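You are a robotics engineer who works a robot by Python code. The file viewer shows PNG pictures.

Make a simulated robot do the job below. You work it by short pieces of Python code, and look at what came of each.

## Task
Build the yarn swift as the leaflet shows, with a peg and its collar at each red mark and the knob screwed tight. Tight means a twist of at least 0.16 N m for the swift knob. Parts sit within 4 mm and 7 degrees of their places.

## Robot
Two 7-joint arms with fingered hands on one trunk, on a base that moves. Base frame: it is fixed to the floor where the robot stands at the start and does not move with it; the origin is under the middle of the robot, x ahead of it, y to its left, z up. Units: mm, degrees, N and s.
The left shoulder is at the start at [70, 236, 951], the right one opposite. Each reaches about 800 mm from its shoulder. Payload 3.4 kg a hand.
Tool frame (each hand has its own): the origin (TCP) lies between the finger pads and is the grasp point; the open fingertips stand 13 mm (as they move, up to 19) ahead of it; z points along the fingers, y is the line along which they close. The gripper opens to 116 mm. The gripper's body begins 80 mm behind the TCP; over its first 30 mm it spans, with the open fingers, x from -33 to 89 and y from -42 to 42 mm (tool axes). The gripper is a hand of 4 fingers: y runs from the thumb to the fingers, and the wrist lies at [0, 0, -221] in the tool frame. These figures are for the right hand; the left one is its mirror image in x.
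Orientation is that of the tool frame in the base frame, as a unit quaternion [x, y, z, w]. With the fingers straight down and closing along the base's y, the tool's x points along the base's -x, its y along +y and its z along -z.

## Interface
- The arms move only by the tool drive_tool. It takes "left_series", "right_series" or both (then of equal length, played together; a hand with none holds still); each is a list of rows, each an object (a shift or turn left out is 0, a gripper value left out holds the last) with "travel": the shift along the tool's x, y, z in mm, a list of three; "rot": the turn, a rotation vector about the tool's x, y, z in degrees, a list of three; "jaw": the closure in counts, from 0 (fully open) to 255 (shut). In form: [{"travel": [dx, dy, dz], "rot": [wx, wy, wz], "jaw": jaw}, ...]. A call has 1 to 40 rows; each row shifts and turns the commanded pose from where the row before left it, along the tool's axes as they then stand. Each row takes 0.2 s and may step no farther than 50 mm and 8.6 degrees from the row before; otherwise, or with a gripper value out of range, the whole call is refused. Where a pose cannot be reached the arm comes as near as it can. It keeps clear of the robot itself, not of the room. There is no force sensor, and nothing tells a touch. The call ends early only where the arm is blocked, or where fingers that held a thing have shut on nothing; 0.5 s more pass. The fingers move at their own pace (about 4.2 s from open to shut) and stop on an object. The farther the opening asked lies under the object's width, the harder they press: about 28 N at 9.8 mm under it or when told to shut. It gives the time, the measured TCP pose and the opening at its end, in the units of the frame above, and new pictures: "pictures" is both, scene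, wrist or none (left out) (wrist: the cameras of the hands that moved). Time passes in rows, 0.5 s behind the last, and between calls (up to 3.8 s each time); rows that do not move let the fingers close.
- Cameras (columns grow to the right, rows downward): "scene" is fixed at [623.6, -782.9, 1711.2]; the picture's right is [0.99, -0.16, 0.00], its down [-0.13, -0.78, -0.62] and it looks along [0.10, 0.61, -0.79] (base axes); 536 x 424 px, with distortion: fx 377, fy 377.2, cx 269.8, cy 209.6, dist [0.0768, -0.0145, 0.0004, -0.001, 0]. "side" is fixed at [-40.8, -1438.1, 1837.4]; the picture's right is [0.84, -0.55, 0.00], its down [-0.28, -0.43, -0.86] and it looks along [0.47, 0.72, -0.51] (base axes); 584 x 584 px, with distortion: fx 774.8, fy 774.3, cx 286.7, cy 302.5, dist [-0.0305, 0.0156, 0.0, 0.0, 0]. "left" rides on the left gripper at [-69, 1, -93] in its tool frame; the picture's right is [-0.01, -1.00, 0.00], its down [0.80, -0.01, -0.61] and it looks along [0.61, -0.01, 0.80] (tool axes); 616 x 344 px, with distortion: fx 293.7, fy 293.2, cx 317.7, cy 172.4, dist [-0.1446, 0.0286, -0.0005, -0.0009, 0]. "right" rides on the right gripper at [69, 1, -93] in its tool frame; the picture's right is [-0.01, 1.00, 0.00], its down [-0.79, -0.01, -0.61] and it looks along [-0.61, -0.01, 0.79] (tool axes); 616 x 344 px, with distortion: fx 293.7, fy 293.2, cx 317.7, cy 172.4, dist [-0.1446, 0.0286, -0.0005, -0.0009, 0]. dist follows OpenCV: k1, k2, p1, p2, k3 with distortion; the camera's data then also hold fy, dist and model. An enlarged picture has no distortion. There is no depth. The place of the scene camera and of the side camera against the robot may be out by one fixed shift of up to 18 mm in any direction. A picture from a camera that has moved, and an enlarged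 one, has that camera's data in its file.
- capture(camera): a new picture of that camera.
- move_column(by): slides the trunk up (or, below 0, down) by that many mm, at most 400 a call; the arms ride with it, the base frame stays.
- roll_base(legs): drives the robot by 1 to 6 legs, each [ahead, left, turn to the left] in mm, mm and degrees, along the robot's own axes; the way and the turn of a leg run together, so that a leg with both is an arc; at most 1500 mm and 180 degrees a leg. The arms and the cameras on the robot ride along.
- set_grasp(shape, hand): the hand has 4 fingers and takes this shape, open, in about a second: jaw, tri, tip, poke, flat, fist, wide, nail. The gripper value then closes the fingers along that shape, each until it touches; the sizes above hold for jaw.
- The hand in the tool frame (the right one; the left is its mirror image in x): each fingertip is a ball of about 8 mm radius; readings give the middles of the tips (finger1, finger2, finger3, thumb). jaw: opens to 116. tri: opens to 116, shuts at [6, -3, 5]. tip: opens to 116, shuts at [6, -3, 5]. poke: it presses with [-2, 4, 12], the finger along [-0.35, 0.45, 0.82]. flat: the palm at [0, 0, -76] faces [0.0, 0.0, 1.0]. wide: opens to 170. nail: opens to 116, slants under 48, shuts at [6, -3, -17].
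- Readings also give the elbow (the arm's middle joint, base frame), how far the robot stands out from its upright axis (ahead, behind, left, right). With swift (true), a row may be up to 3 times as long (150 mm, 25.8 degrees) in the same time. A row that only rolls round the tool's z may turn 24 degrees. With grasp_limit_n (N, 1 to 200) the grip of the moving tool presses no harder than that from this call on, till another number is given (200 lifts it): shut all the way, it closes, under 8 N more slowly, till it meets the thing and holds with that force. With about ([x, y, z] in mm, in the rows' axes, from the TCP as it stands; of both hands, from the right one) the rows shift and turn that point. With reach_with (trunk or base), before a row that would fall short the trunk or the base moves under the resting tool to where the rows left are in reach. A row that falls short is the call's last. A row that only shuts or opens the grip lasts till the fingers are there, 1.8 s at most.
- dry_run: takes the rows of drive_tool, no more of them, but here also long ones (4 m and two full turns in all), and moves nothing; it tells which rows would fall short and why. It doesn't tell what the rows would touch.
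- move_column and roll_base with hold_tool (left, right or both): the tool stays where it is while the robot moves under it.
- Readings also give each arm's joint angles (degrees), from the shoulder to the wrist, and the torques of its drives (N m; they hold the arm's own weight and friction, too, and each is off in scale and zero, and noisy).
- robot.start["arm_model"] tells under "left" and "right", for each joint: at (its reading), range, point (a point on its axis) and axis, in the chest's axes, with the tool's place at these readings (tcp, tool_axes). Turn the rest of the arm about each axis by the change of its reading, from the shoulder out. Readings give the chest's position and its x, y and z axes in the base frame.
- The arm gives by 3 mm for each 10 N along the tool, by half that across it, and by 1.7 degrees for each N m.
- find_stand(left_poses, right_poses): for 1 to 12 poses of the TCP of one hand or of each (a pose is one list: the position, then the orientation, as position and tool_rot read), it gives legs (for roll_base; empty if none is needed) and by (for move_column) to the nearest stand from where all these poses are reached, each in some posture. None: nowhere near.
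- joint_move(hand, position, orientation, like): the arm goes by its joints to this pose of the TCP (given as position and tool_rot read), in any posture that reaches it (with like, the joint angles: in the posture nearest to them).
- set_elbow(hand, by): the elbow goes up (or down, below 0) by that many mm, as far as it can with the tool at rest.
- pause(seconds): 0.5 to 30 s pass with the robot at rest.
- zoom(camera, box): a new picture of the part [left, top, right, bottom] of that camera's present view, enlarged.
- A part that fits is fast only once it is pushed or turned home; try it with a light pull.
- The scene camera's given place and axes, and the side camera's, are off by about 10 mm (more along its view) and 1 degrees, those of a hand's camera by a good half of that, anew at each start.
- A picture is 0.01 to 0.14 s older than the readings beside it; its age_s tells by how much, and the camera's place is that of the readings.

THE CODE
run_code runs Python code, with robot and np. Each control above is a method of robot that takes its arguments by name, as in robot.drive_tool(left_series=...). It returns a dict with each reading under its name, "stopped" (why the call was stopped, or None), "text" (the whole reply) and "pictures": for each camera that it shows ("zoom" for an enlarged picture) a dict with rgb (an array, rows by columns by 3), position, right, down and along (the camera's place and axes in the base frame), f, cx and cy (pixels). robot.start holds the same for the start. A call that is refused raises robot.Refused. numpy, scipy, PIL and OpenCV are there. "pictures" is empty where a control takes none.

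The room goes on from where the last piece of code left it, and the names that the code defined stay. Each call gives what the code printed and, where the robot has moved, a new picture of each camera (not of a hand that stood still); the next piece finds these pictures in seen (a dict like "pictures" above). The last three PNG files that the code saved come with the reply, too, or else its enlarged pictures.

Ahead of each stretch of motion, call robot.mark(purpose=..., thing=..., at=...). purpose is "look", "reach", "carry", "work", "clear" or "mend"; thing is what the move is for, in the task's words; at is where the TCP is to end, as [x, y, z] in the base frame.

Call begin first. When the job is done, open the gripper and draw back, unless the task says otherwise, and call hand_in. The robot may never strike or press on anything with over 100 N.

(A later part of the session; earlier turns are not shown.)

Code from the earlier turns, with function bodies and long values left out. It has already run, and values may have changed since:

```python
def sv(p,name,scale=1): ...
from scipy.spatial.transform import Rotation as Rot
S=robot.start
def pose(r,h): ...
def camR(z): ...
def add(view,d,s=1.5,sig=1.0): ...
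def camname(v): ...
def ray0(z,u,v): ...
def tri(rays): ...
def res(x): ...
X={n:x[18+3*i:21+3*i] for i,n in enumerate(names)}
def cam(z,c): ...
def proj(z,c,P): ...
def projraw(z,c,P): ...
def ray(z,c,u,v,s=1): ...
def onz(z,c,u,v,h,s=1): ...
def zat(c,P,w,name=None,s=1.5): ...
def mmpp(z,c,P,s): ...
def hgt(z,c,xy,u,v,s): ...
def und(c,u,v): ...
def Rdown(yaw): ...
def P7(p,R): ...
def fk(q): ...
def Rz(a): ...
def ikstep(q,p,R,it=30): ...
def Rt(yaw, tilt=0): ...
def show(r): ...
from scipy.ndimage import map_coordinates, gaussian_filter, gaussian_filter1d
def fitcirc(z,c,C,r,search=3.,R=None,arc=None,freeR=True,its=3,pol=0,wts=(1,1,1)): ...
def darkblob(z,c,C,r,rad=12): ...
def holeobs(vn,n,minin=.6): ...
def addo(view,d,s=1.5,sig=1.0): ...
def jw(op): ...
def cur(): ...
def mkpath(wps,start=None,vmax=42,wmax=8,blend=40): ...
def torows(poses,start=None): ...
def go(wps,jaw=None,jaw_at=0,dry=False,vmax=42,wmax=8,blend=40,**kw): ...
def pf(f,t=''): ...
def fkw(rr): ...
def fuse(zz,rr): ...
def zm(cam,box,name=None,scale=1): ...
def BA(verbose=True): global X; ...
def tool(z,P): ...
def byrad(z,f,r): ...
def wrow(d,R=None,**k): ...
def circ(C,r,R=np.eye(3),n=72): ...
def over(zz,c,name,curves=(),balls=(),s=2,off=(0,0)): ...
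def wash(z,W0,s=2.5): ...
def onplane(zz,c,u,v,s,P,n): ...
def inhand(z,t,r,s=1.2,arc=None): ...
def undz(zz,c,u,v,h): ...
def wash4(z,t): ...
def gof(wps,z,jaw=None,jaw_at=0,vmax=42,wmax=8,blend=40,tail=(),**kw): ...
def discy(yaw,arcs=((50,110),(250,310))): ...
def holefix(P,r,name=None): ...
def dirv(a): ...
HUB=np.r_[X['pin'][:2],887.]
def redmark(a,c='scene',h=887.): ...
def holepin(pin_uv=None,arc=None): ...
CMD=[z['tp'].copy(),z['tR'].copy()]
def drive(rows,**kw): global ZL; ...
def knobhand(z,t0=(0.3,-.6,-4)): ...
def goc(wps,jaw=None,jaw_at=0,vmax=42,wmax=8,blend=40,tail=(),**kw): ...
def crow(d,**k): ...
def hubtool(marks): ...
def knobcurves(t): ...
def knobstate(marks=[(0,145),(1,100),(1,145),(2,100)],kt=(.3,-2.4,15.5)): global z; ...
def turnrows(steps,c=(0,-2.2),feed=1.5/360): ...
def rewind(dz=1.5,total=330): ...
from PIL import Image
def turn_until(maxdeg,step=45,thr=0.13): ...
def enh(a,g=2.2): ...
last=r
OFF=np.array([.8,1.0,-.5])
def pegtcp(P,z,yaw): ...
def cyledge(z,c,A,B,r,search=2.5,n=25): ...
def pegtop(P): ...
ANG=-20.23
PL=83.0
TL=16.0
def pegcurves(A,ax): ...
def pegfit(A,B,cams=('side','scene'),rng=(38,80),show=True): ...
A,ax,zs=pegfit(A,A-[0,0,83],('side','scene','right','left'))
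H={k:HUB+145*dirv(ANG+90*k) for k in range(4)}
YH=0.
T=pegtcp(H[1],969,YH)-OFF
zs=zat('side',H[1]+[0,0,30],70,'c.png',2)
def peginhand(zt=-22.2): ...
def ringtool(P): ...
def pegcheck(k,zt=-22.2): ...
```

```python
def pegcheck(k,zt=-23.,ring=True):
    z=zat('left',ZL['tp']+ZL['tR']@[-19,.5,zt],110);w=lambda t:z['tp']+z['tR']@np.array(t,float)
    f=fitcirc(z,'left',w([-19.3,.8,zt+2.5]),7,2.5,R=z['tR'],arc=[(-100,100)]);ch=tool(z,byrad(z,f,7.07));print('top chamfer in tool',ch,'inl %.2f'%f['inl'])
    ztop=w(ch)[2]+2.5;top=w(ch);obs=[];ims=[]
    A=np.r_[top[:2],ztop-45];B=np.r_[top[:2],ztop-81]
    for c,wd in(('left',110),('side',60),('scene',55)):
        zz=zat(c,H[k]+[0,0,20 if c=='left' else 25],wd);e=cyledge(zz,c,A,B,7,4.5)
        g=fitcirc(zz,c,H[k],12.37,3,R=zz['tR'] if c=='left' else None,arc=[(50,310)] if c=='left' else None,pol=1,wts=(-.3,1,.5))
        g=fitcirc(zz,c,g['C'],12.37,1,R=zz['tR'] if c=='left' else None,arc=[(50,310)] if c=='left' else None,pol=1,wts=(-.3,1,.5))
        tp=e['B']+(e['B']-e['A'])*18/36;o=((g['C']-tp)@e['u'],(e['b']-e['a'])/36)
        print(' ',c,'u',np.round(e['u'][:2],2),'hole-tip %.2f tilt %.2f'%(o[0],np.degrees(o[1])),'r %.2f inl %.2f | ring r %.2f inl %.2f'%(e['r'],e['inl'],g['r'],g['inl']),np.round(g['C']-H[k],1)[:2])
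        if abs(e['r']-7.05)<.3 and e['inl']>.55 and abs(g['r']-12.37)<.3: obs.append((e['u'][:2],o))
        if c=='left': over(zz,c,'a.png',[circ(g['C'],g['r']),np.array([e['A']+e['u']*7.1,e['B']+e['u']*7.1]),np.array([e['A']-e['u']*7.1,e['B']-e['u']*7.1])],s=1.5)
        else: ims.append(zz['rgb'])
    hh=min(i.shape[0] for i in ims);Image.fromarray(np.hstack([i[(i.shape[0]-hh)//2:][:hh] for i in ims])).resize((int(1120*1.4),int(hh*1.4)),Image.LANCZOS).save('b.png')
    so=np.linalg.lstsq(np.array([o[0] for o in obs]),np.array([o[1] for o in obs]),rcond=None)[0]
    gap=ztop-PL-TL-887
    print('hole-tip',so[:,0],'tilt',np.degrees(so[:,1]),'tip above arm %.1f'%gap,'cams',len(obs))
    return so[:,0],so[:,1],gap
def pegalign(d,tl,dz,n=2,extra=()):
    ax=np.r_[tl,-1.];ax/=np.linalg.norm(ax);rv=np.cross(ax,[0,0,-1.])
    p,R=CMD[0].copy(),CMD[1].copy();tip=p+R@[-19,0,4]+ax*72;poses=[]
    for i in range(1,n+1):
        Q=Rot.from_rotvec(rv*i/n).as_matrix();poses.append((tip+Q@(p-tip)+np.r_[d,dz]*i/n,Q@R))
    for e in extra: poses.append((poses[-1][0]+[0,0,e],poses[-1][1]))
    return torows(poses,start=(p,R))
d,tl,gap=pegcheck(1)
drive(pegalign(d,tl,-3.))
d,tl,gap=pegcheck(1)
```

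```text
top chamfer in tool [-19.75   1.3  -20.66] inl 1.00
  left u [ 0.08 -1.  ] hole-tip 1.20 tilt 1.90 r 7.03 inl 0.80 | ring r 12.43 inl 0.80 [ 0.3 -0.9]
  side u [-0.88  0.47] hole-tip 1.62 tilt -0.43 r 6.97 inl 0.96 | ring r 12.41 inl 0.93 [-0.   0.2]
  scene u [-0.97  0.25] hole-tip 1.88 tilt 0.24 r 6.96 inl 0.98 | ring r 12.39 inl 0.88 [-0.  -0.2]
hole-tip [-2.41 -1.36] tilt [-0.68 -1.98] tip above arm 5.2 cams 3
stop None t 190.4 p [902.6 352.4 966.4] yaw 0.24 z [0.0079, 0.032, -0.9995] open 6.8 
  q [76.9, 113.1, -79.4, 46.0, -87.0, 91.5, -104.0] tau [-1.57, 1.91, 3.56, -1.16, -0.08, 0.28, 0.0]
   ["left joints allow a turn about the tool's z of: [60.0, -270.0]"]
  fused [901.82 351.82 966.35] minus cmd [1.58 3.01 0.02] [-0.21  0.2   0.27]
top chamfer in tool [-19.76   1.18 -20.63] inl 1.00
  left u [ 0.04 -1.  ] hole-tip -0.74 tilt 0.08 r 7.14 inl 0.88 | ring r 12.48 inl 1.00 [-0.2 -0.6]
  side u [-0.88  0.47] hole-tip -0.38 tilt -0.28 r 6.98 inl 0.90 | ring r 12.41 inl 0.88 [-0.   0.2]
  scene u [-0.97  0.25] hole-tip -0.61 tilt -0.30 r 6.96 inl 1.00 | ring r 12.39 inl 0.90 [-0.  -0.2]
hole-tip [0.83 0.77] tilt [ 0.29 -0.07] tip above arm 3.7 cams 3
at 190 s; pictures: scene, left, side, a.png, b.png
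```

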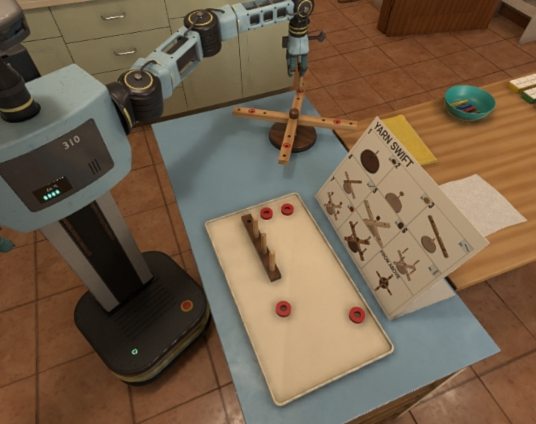

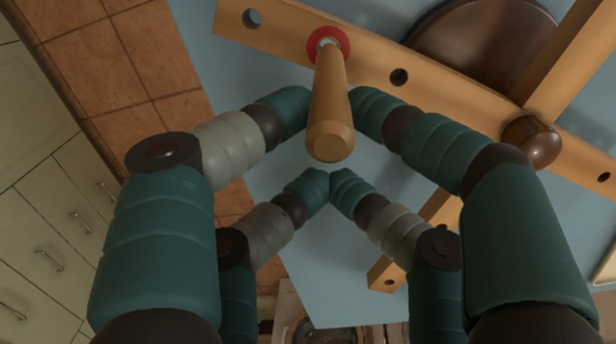

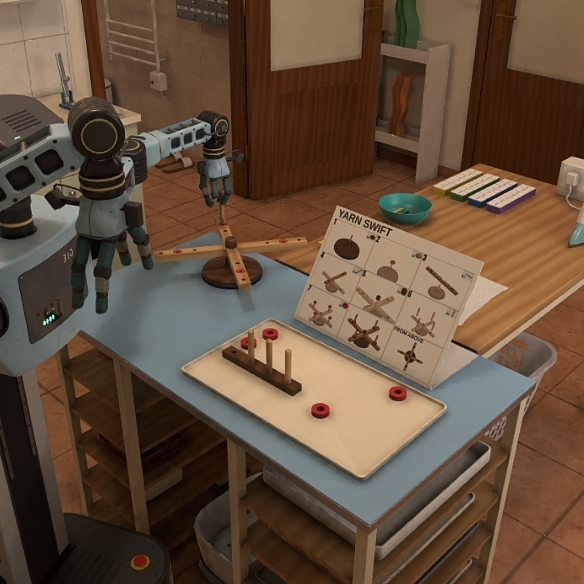

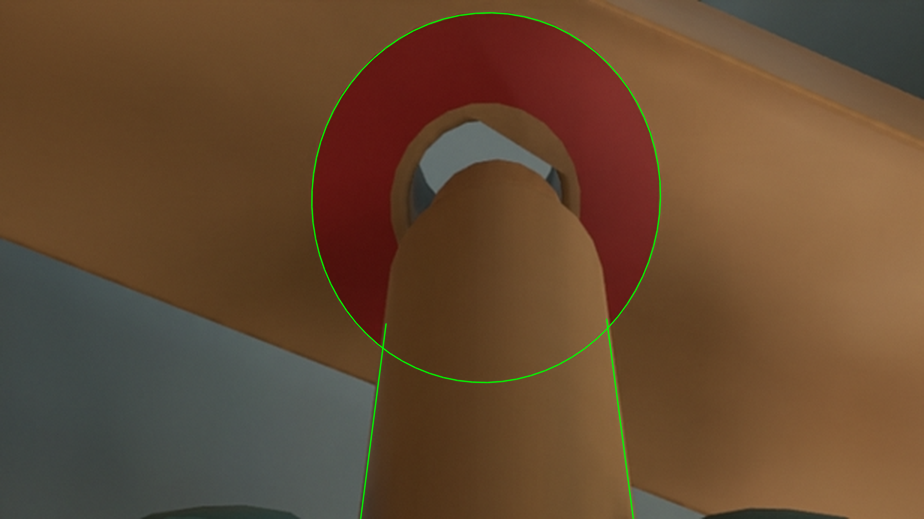

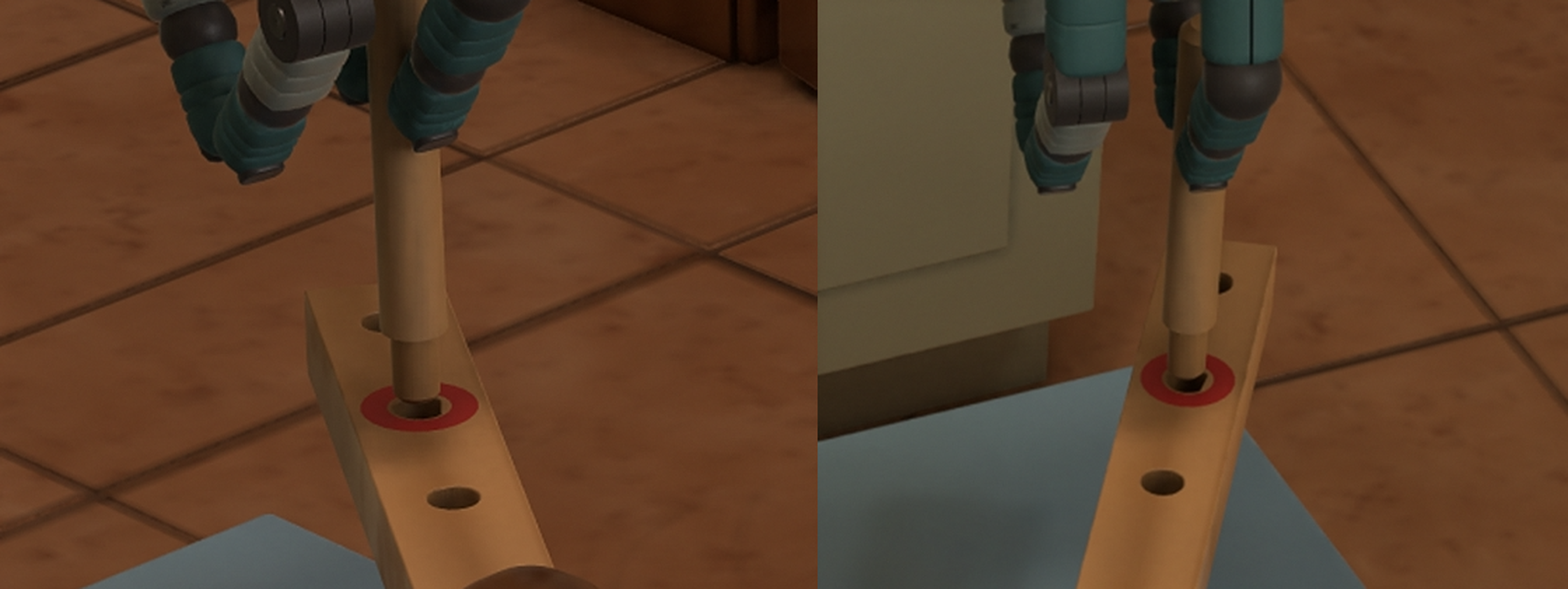

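```python
drive(pegalign(d*.6,tl*0,-2.5,n=1,extra=(-3,-3,-3)));print(last['left_fingertips'])
d,tl,gap=pegcheck(1)
```

```text
stop None t 191.8 p [901.1 351.7 953.7] yaw 0.24 z [0.0079, 0.028, -0.9996] open 3.6 
  q [78.2, 113.5, -82.6, 47.1, -85.7, 89.6, -103.5] tau [-2.9, 2.2, 4.16, -1.1, -0.22, 0.23, 0.04]
   ["left joints allow a turn about the tool's z of: [60.0, -270.0]"]
  fused [900.71 351.34 953.55] minus cmd [-0.04  2.07 -1.27] [-0.33  0.22  0.24]
[[-18.1, 4.4, 1.8], [18.6, 5.5, 5.4], [19.1, -6.2, 5.0], [-18.9, -6.7, 3.4]]
top chamfer in tool [-24.63   1.43 -30.49] inl 0.69
  left u [ 0.05 -1.  ] hole-tip 7.69 tilt -12.47 r 6.48 inl 0.28 | ring r 12.44 inl 0.76 [ 0.1 -0.7]
  side u [-0.88  0.47] hole-tip 2.30 tilt -3.34 r 6.99 inl 0.16 | ring r 12.41 inl 1.00 [ 0.2 -0.1]
  scene u [-0.97  0.25] hole-tip -3.31 tilt 3.29 r 7.02 inl 0.18 | ring r 12.38 inl 1.00 [ 0.3 -0.5]
Traceback (most recent call last):
  File "code98", line 2, in <module>
    d,tl,gap=pegcheck(1)
             ~~~~~~~~^^^
  File "code97", line 16, in pegcheck
    so=np.linalg.lstsq(np.array([o[0] for o in obs]),np.array([o[1] for o in obs]),rcond=None)[0]
       ~~~~~~~~~~~~~~~^^^^^^^^^^^^^^^^^^^^^^^^^^^^^^^^^^^^^^^^^^^^^^^^^^^^^^^^^^^^^^^^^^^^^^^^
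numpy.linalg.LinAlgError: 1-dimensional array given. Array must be two-dimensional
at 192 s; pictures: scene, left, side, a.png, b.png
```

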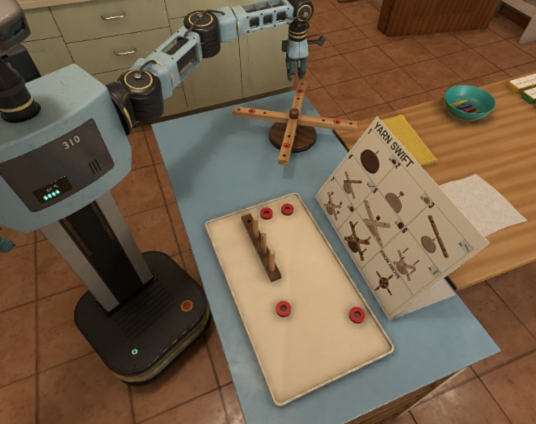

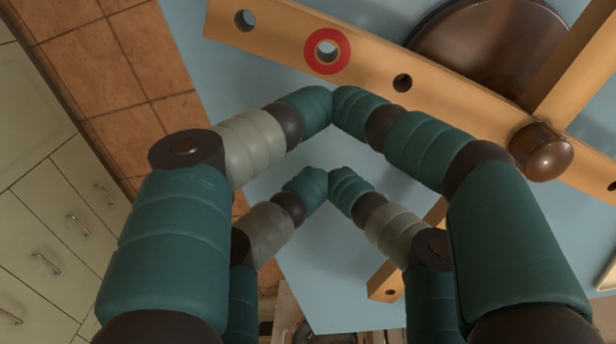

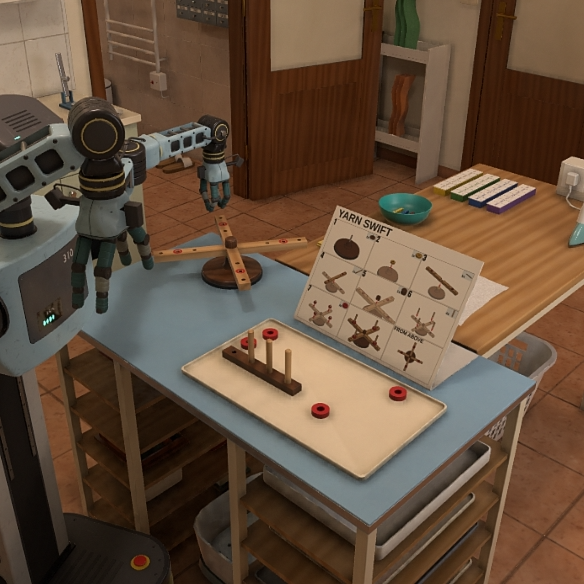

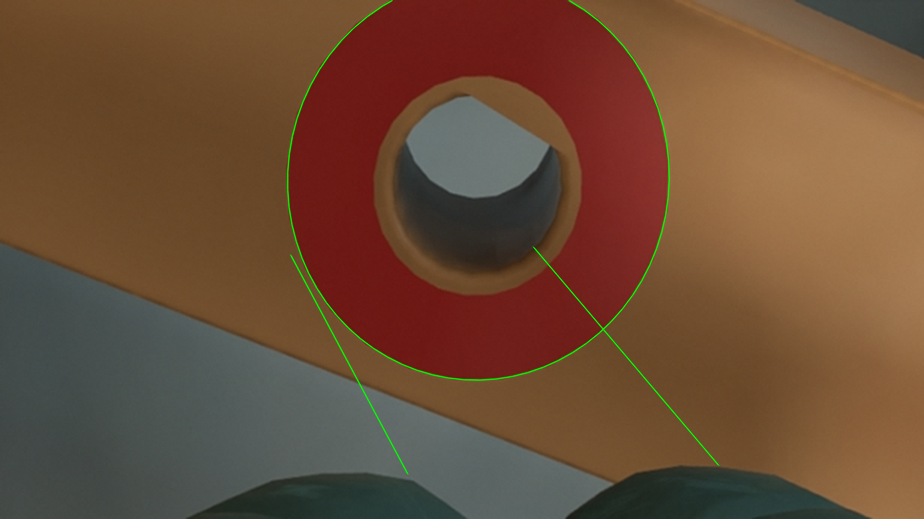

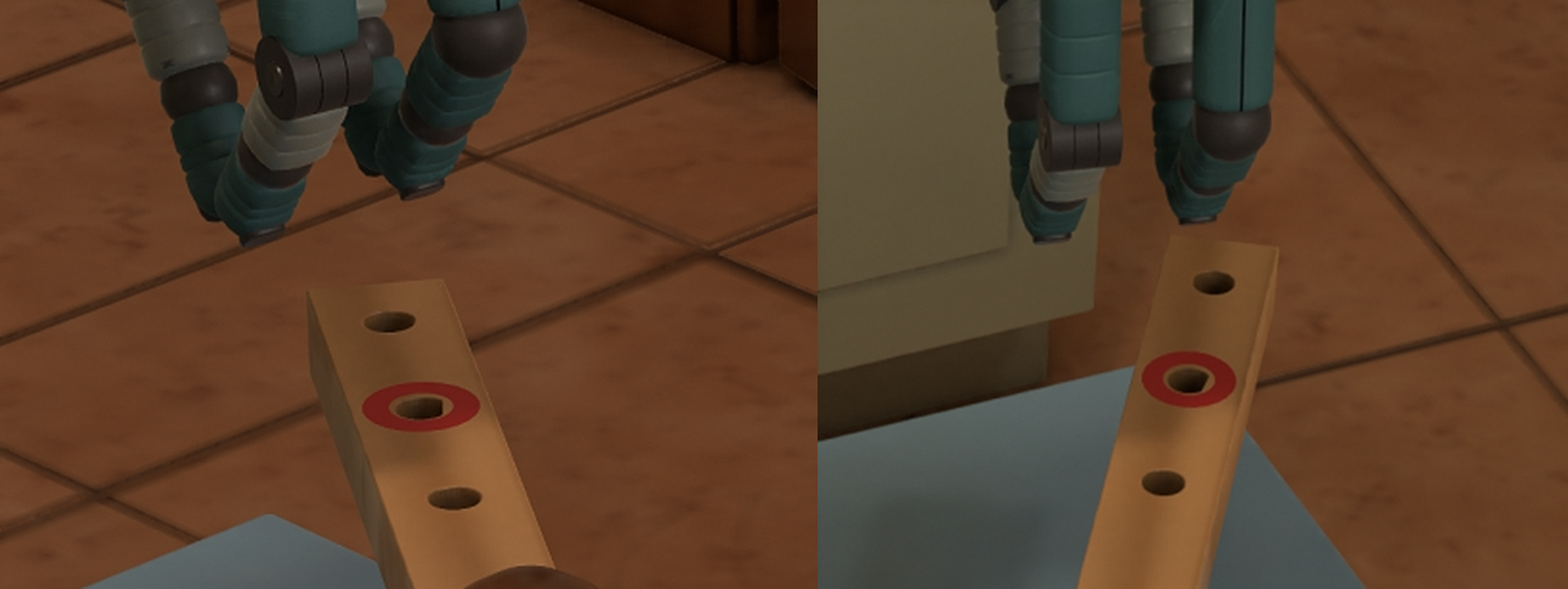

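```python
s0={c:seen[c]['rgb'].copy() for c in('side','scene','left')}
last=robot.pause(seconds=2)
s1={c:robot.capture(camera=c)['pictures'][c]['rgb'] for c in('side','scene','left','right')}
out=[]
for c in('side','scene'):
    a=S['pictures'][c]['rgb'].astype(float);b=s1[c].astype(float)
    dd=np.abs(gaussian_filter(a/a.mean()-b/b.mean(),(.7,.7,0))).max(2)*400
    Image.fromarray(np.hstack([s1[c],np.repeat(np.clip(dd,0,255).astype(np.uint8)[...,None],3,2)])).resize((int(a.shape[1]*3),int(a.shape[0]*1.5)),Image.LANCZOS).save(c+'_d.png')
Image.fromarray(np.vstack([s1['left'],s1['right']])).resize((1232,1376),Image.LANCZOS).save('c.png')
```

```text
at 194 s; pictures: scene, side, side_d.png, scene_d.png, c.png
```

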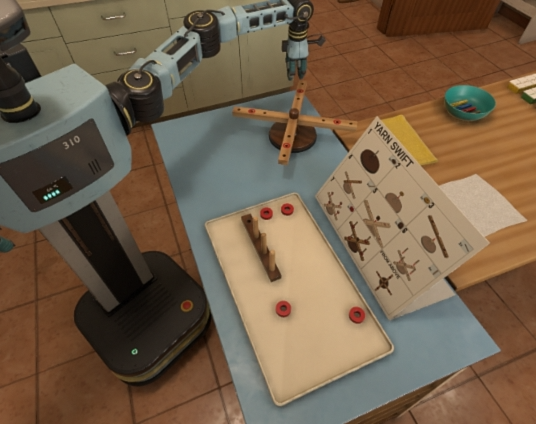

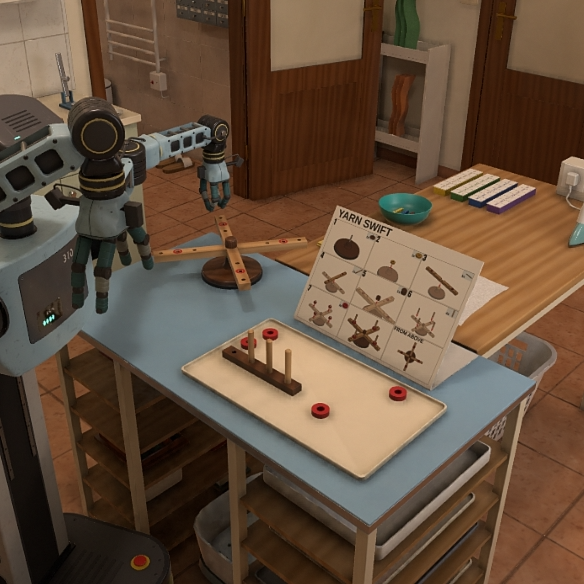

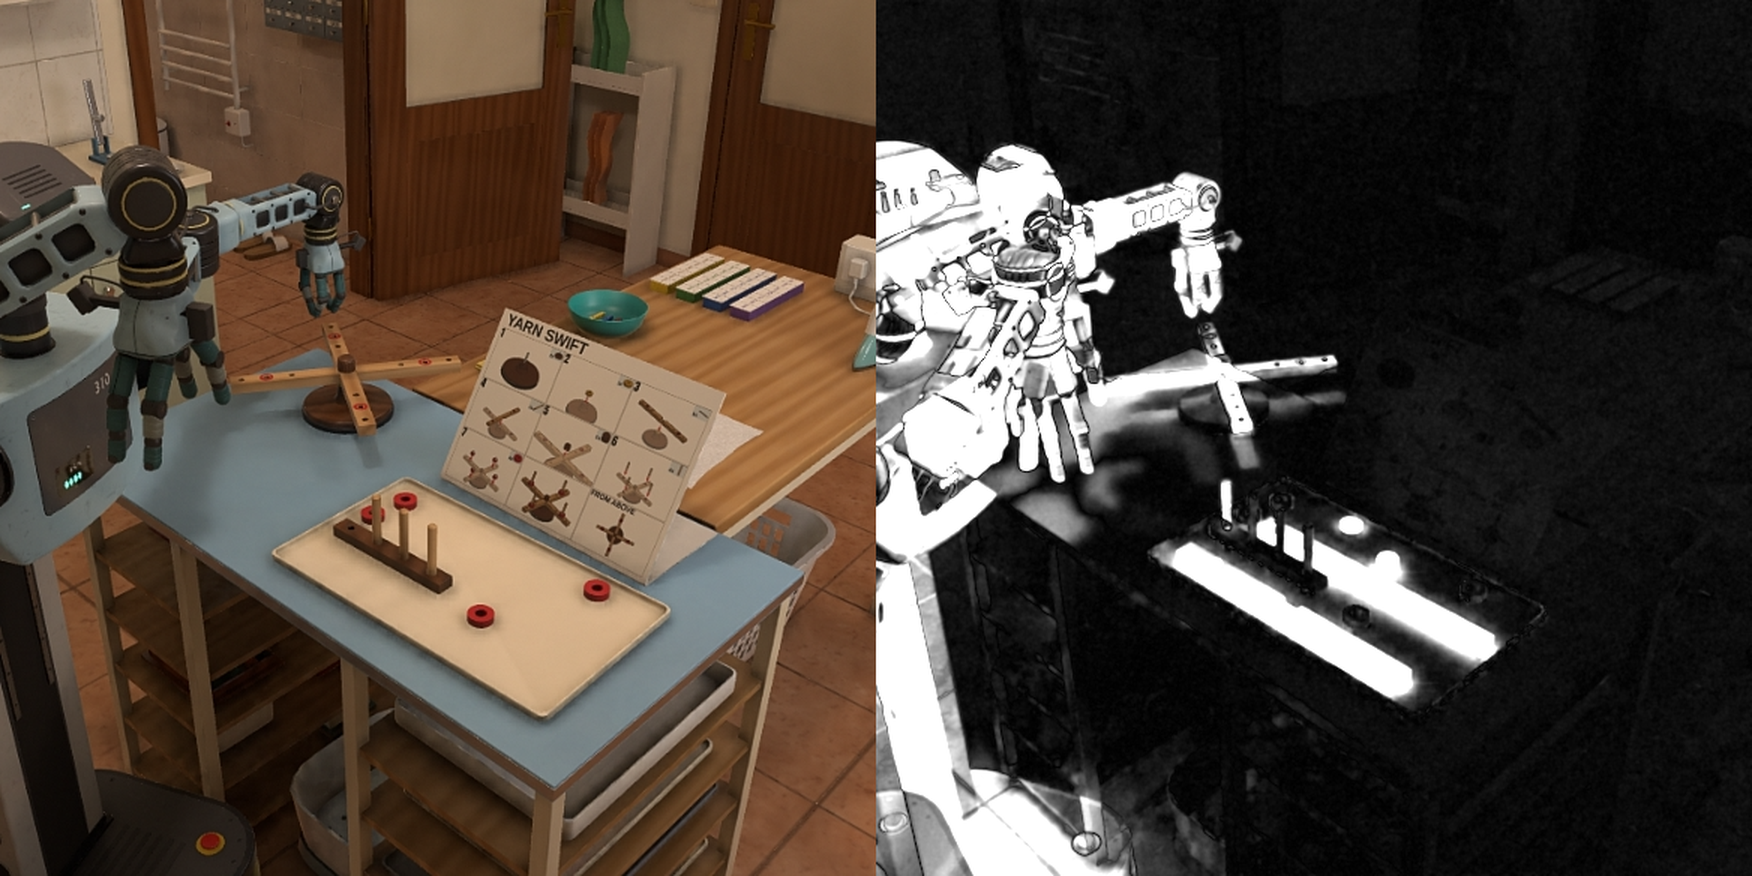

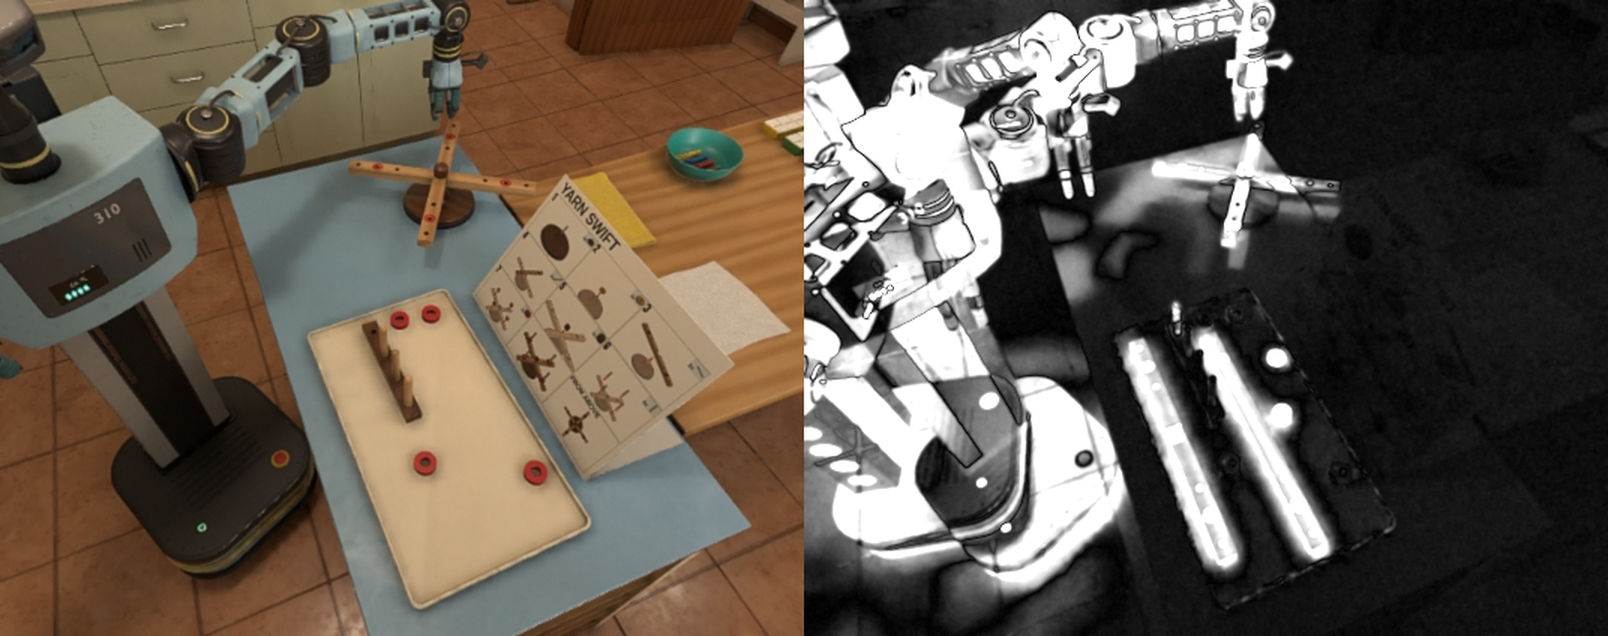

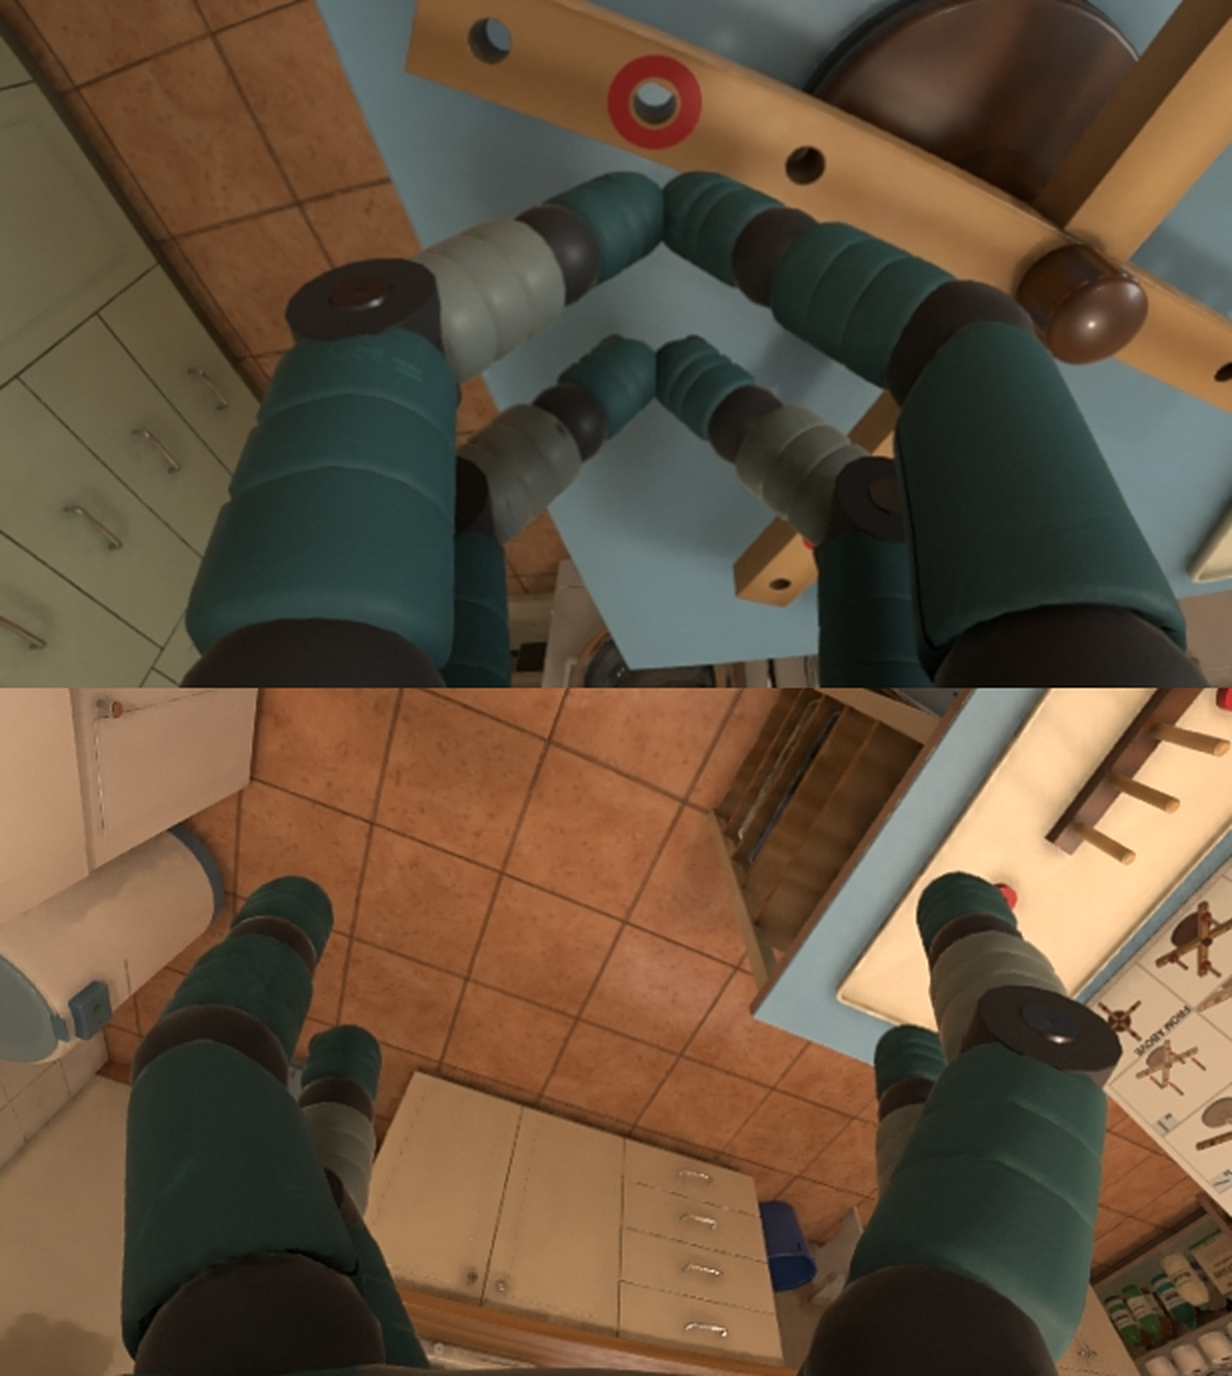

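```python
robot.mark(purpose='look',thing='fallen peg',at=[880,370,1000])
p,R=CMD[0].copy(),CMD[1].copy()
goc([(np.array([880,370,1000.]),Rt(8))],jaw=0)
drive(turnrows([-12]+[-24]*7+[-12],c=(0,0),feed=0))
sv(robot.capture(camera='left')['pictures']['left'],'a.png',2.5)
```

```text
stop None t 195.6 p [ 878.9  372.4 1001.3] yaw 7.68 z [-0.0021, 0.0019, -1.0] open 116.0 
  q [75.4, 115.2, -71.6, 42.8, -89.6, 97.9, -101.3] tau [-3.87, 2.64, 3.75, -0.64, -0.19, 0.28, 0.09]
   ["left joints allow a turn about the tool's z of: [70.0, -270.0]"]
  fused [ 878.87  373.54 1000.49] minus cmd [-1.13  3.54  0.49] [ 0.1   0.08 -0.29]
3 [[-19.6, 65.9, 4.5], [19.1, 66.8, 3.8], [18.8, -66.8, 3.7], [-19.0, -66.6, 5.3]]
stop None t 197.9 p [880.4 373.4 998.2] yaw -160.08 z [-0.005, 0.0052, -1.0] open 115.7 
  q [73.1, 115.2, -72.3, 42.7, -87.1, 97.0, 91.2] tau [-3.18, 2.99, 3.52, -1.07, -0.11, 0.3, -0.01]
   ["left joints allow a turn about the tool's z of: [260.0, -80.0]"]
  fused [880.26 371.72 997.94] minus cmd [ 0.26  1.72 -2.06] [ 0.24  0.29 -0.04]
at 198 s; pictures: scene, left, side, a.png
```

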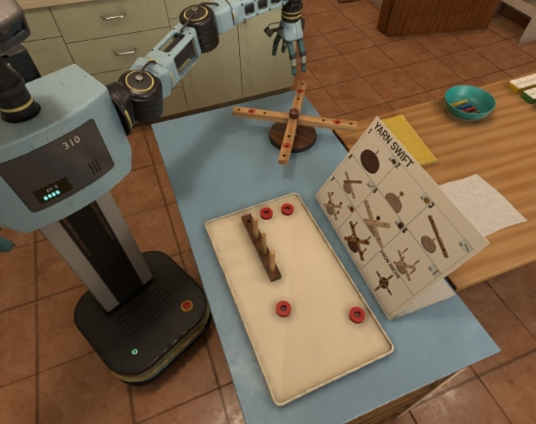

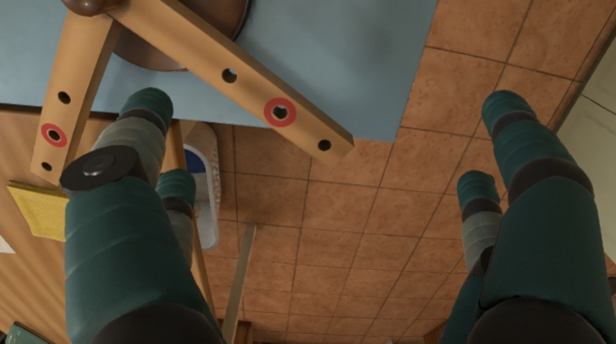

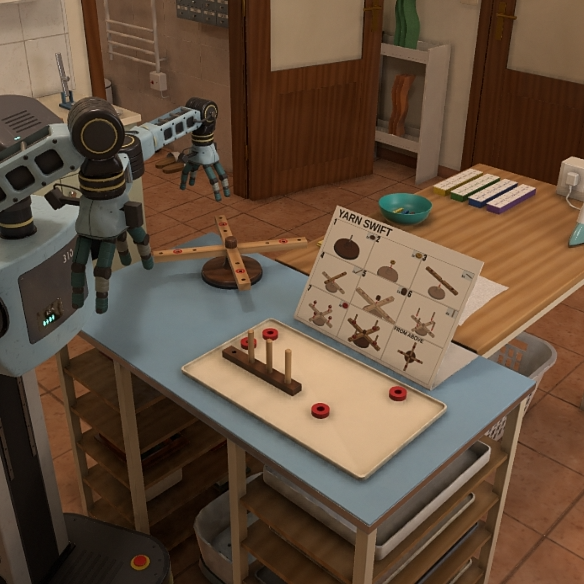

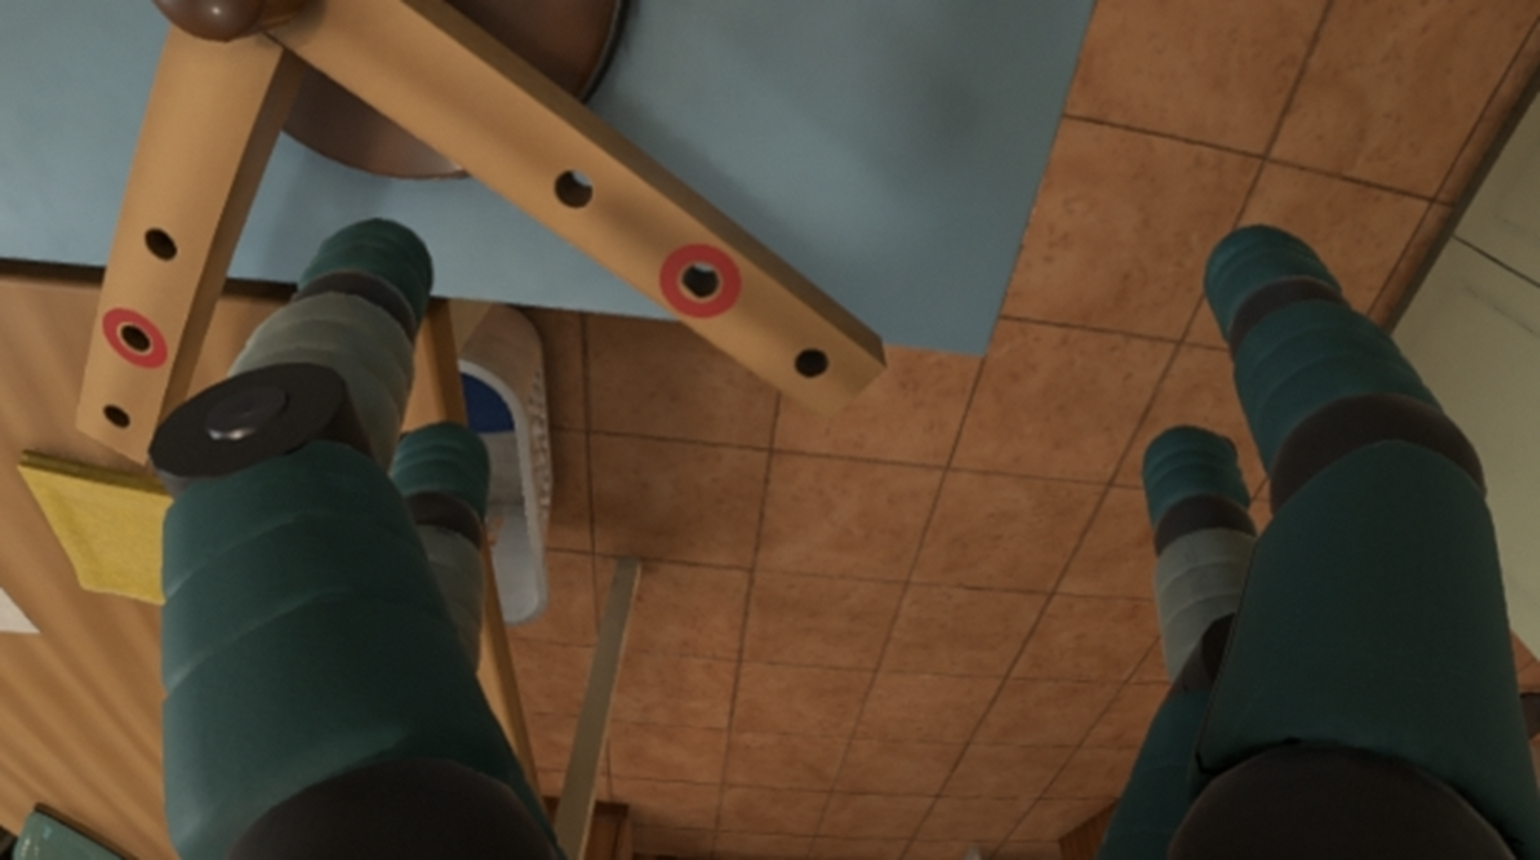

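```python
def tiles(c,boxes,name,cols=2):
    ims=[zm(c,b)['rgb'] for b in boxes]
    Image.fromarray(np.vstack([np.hstack(ims[i:i+cols]) for i in range(0,len(ims),cols)])).save(name)
tiles('left',[[x,y,x+205,y+115] for y in(0,114,229) for x in(0,205,411)],'a.png',3)
tiles('scene',[[x,y,x+134,y+106] for y in(0,100) for x in(130,264,400)],'b.png',3)
tiles('side',[[x,y,x+120,y+120] for y in(130,240) for x in(130,250,370)],'c.png',3)
```

```text
at 198 s; pictures: a.png, b.png, c.png
```

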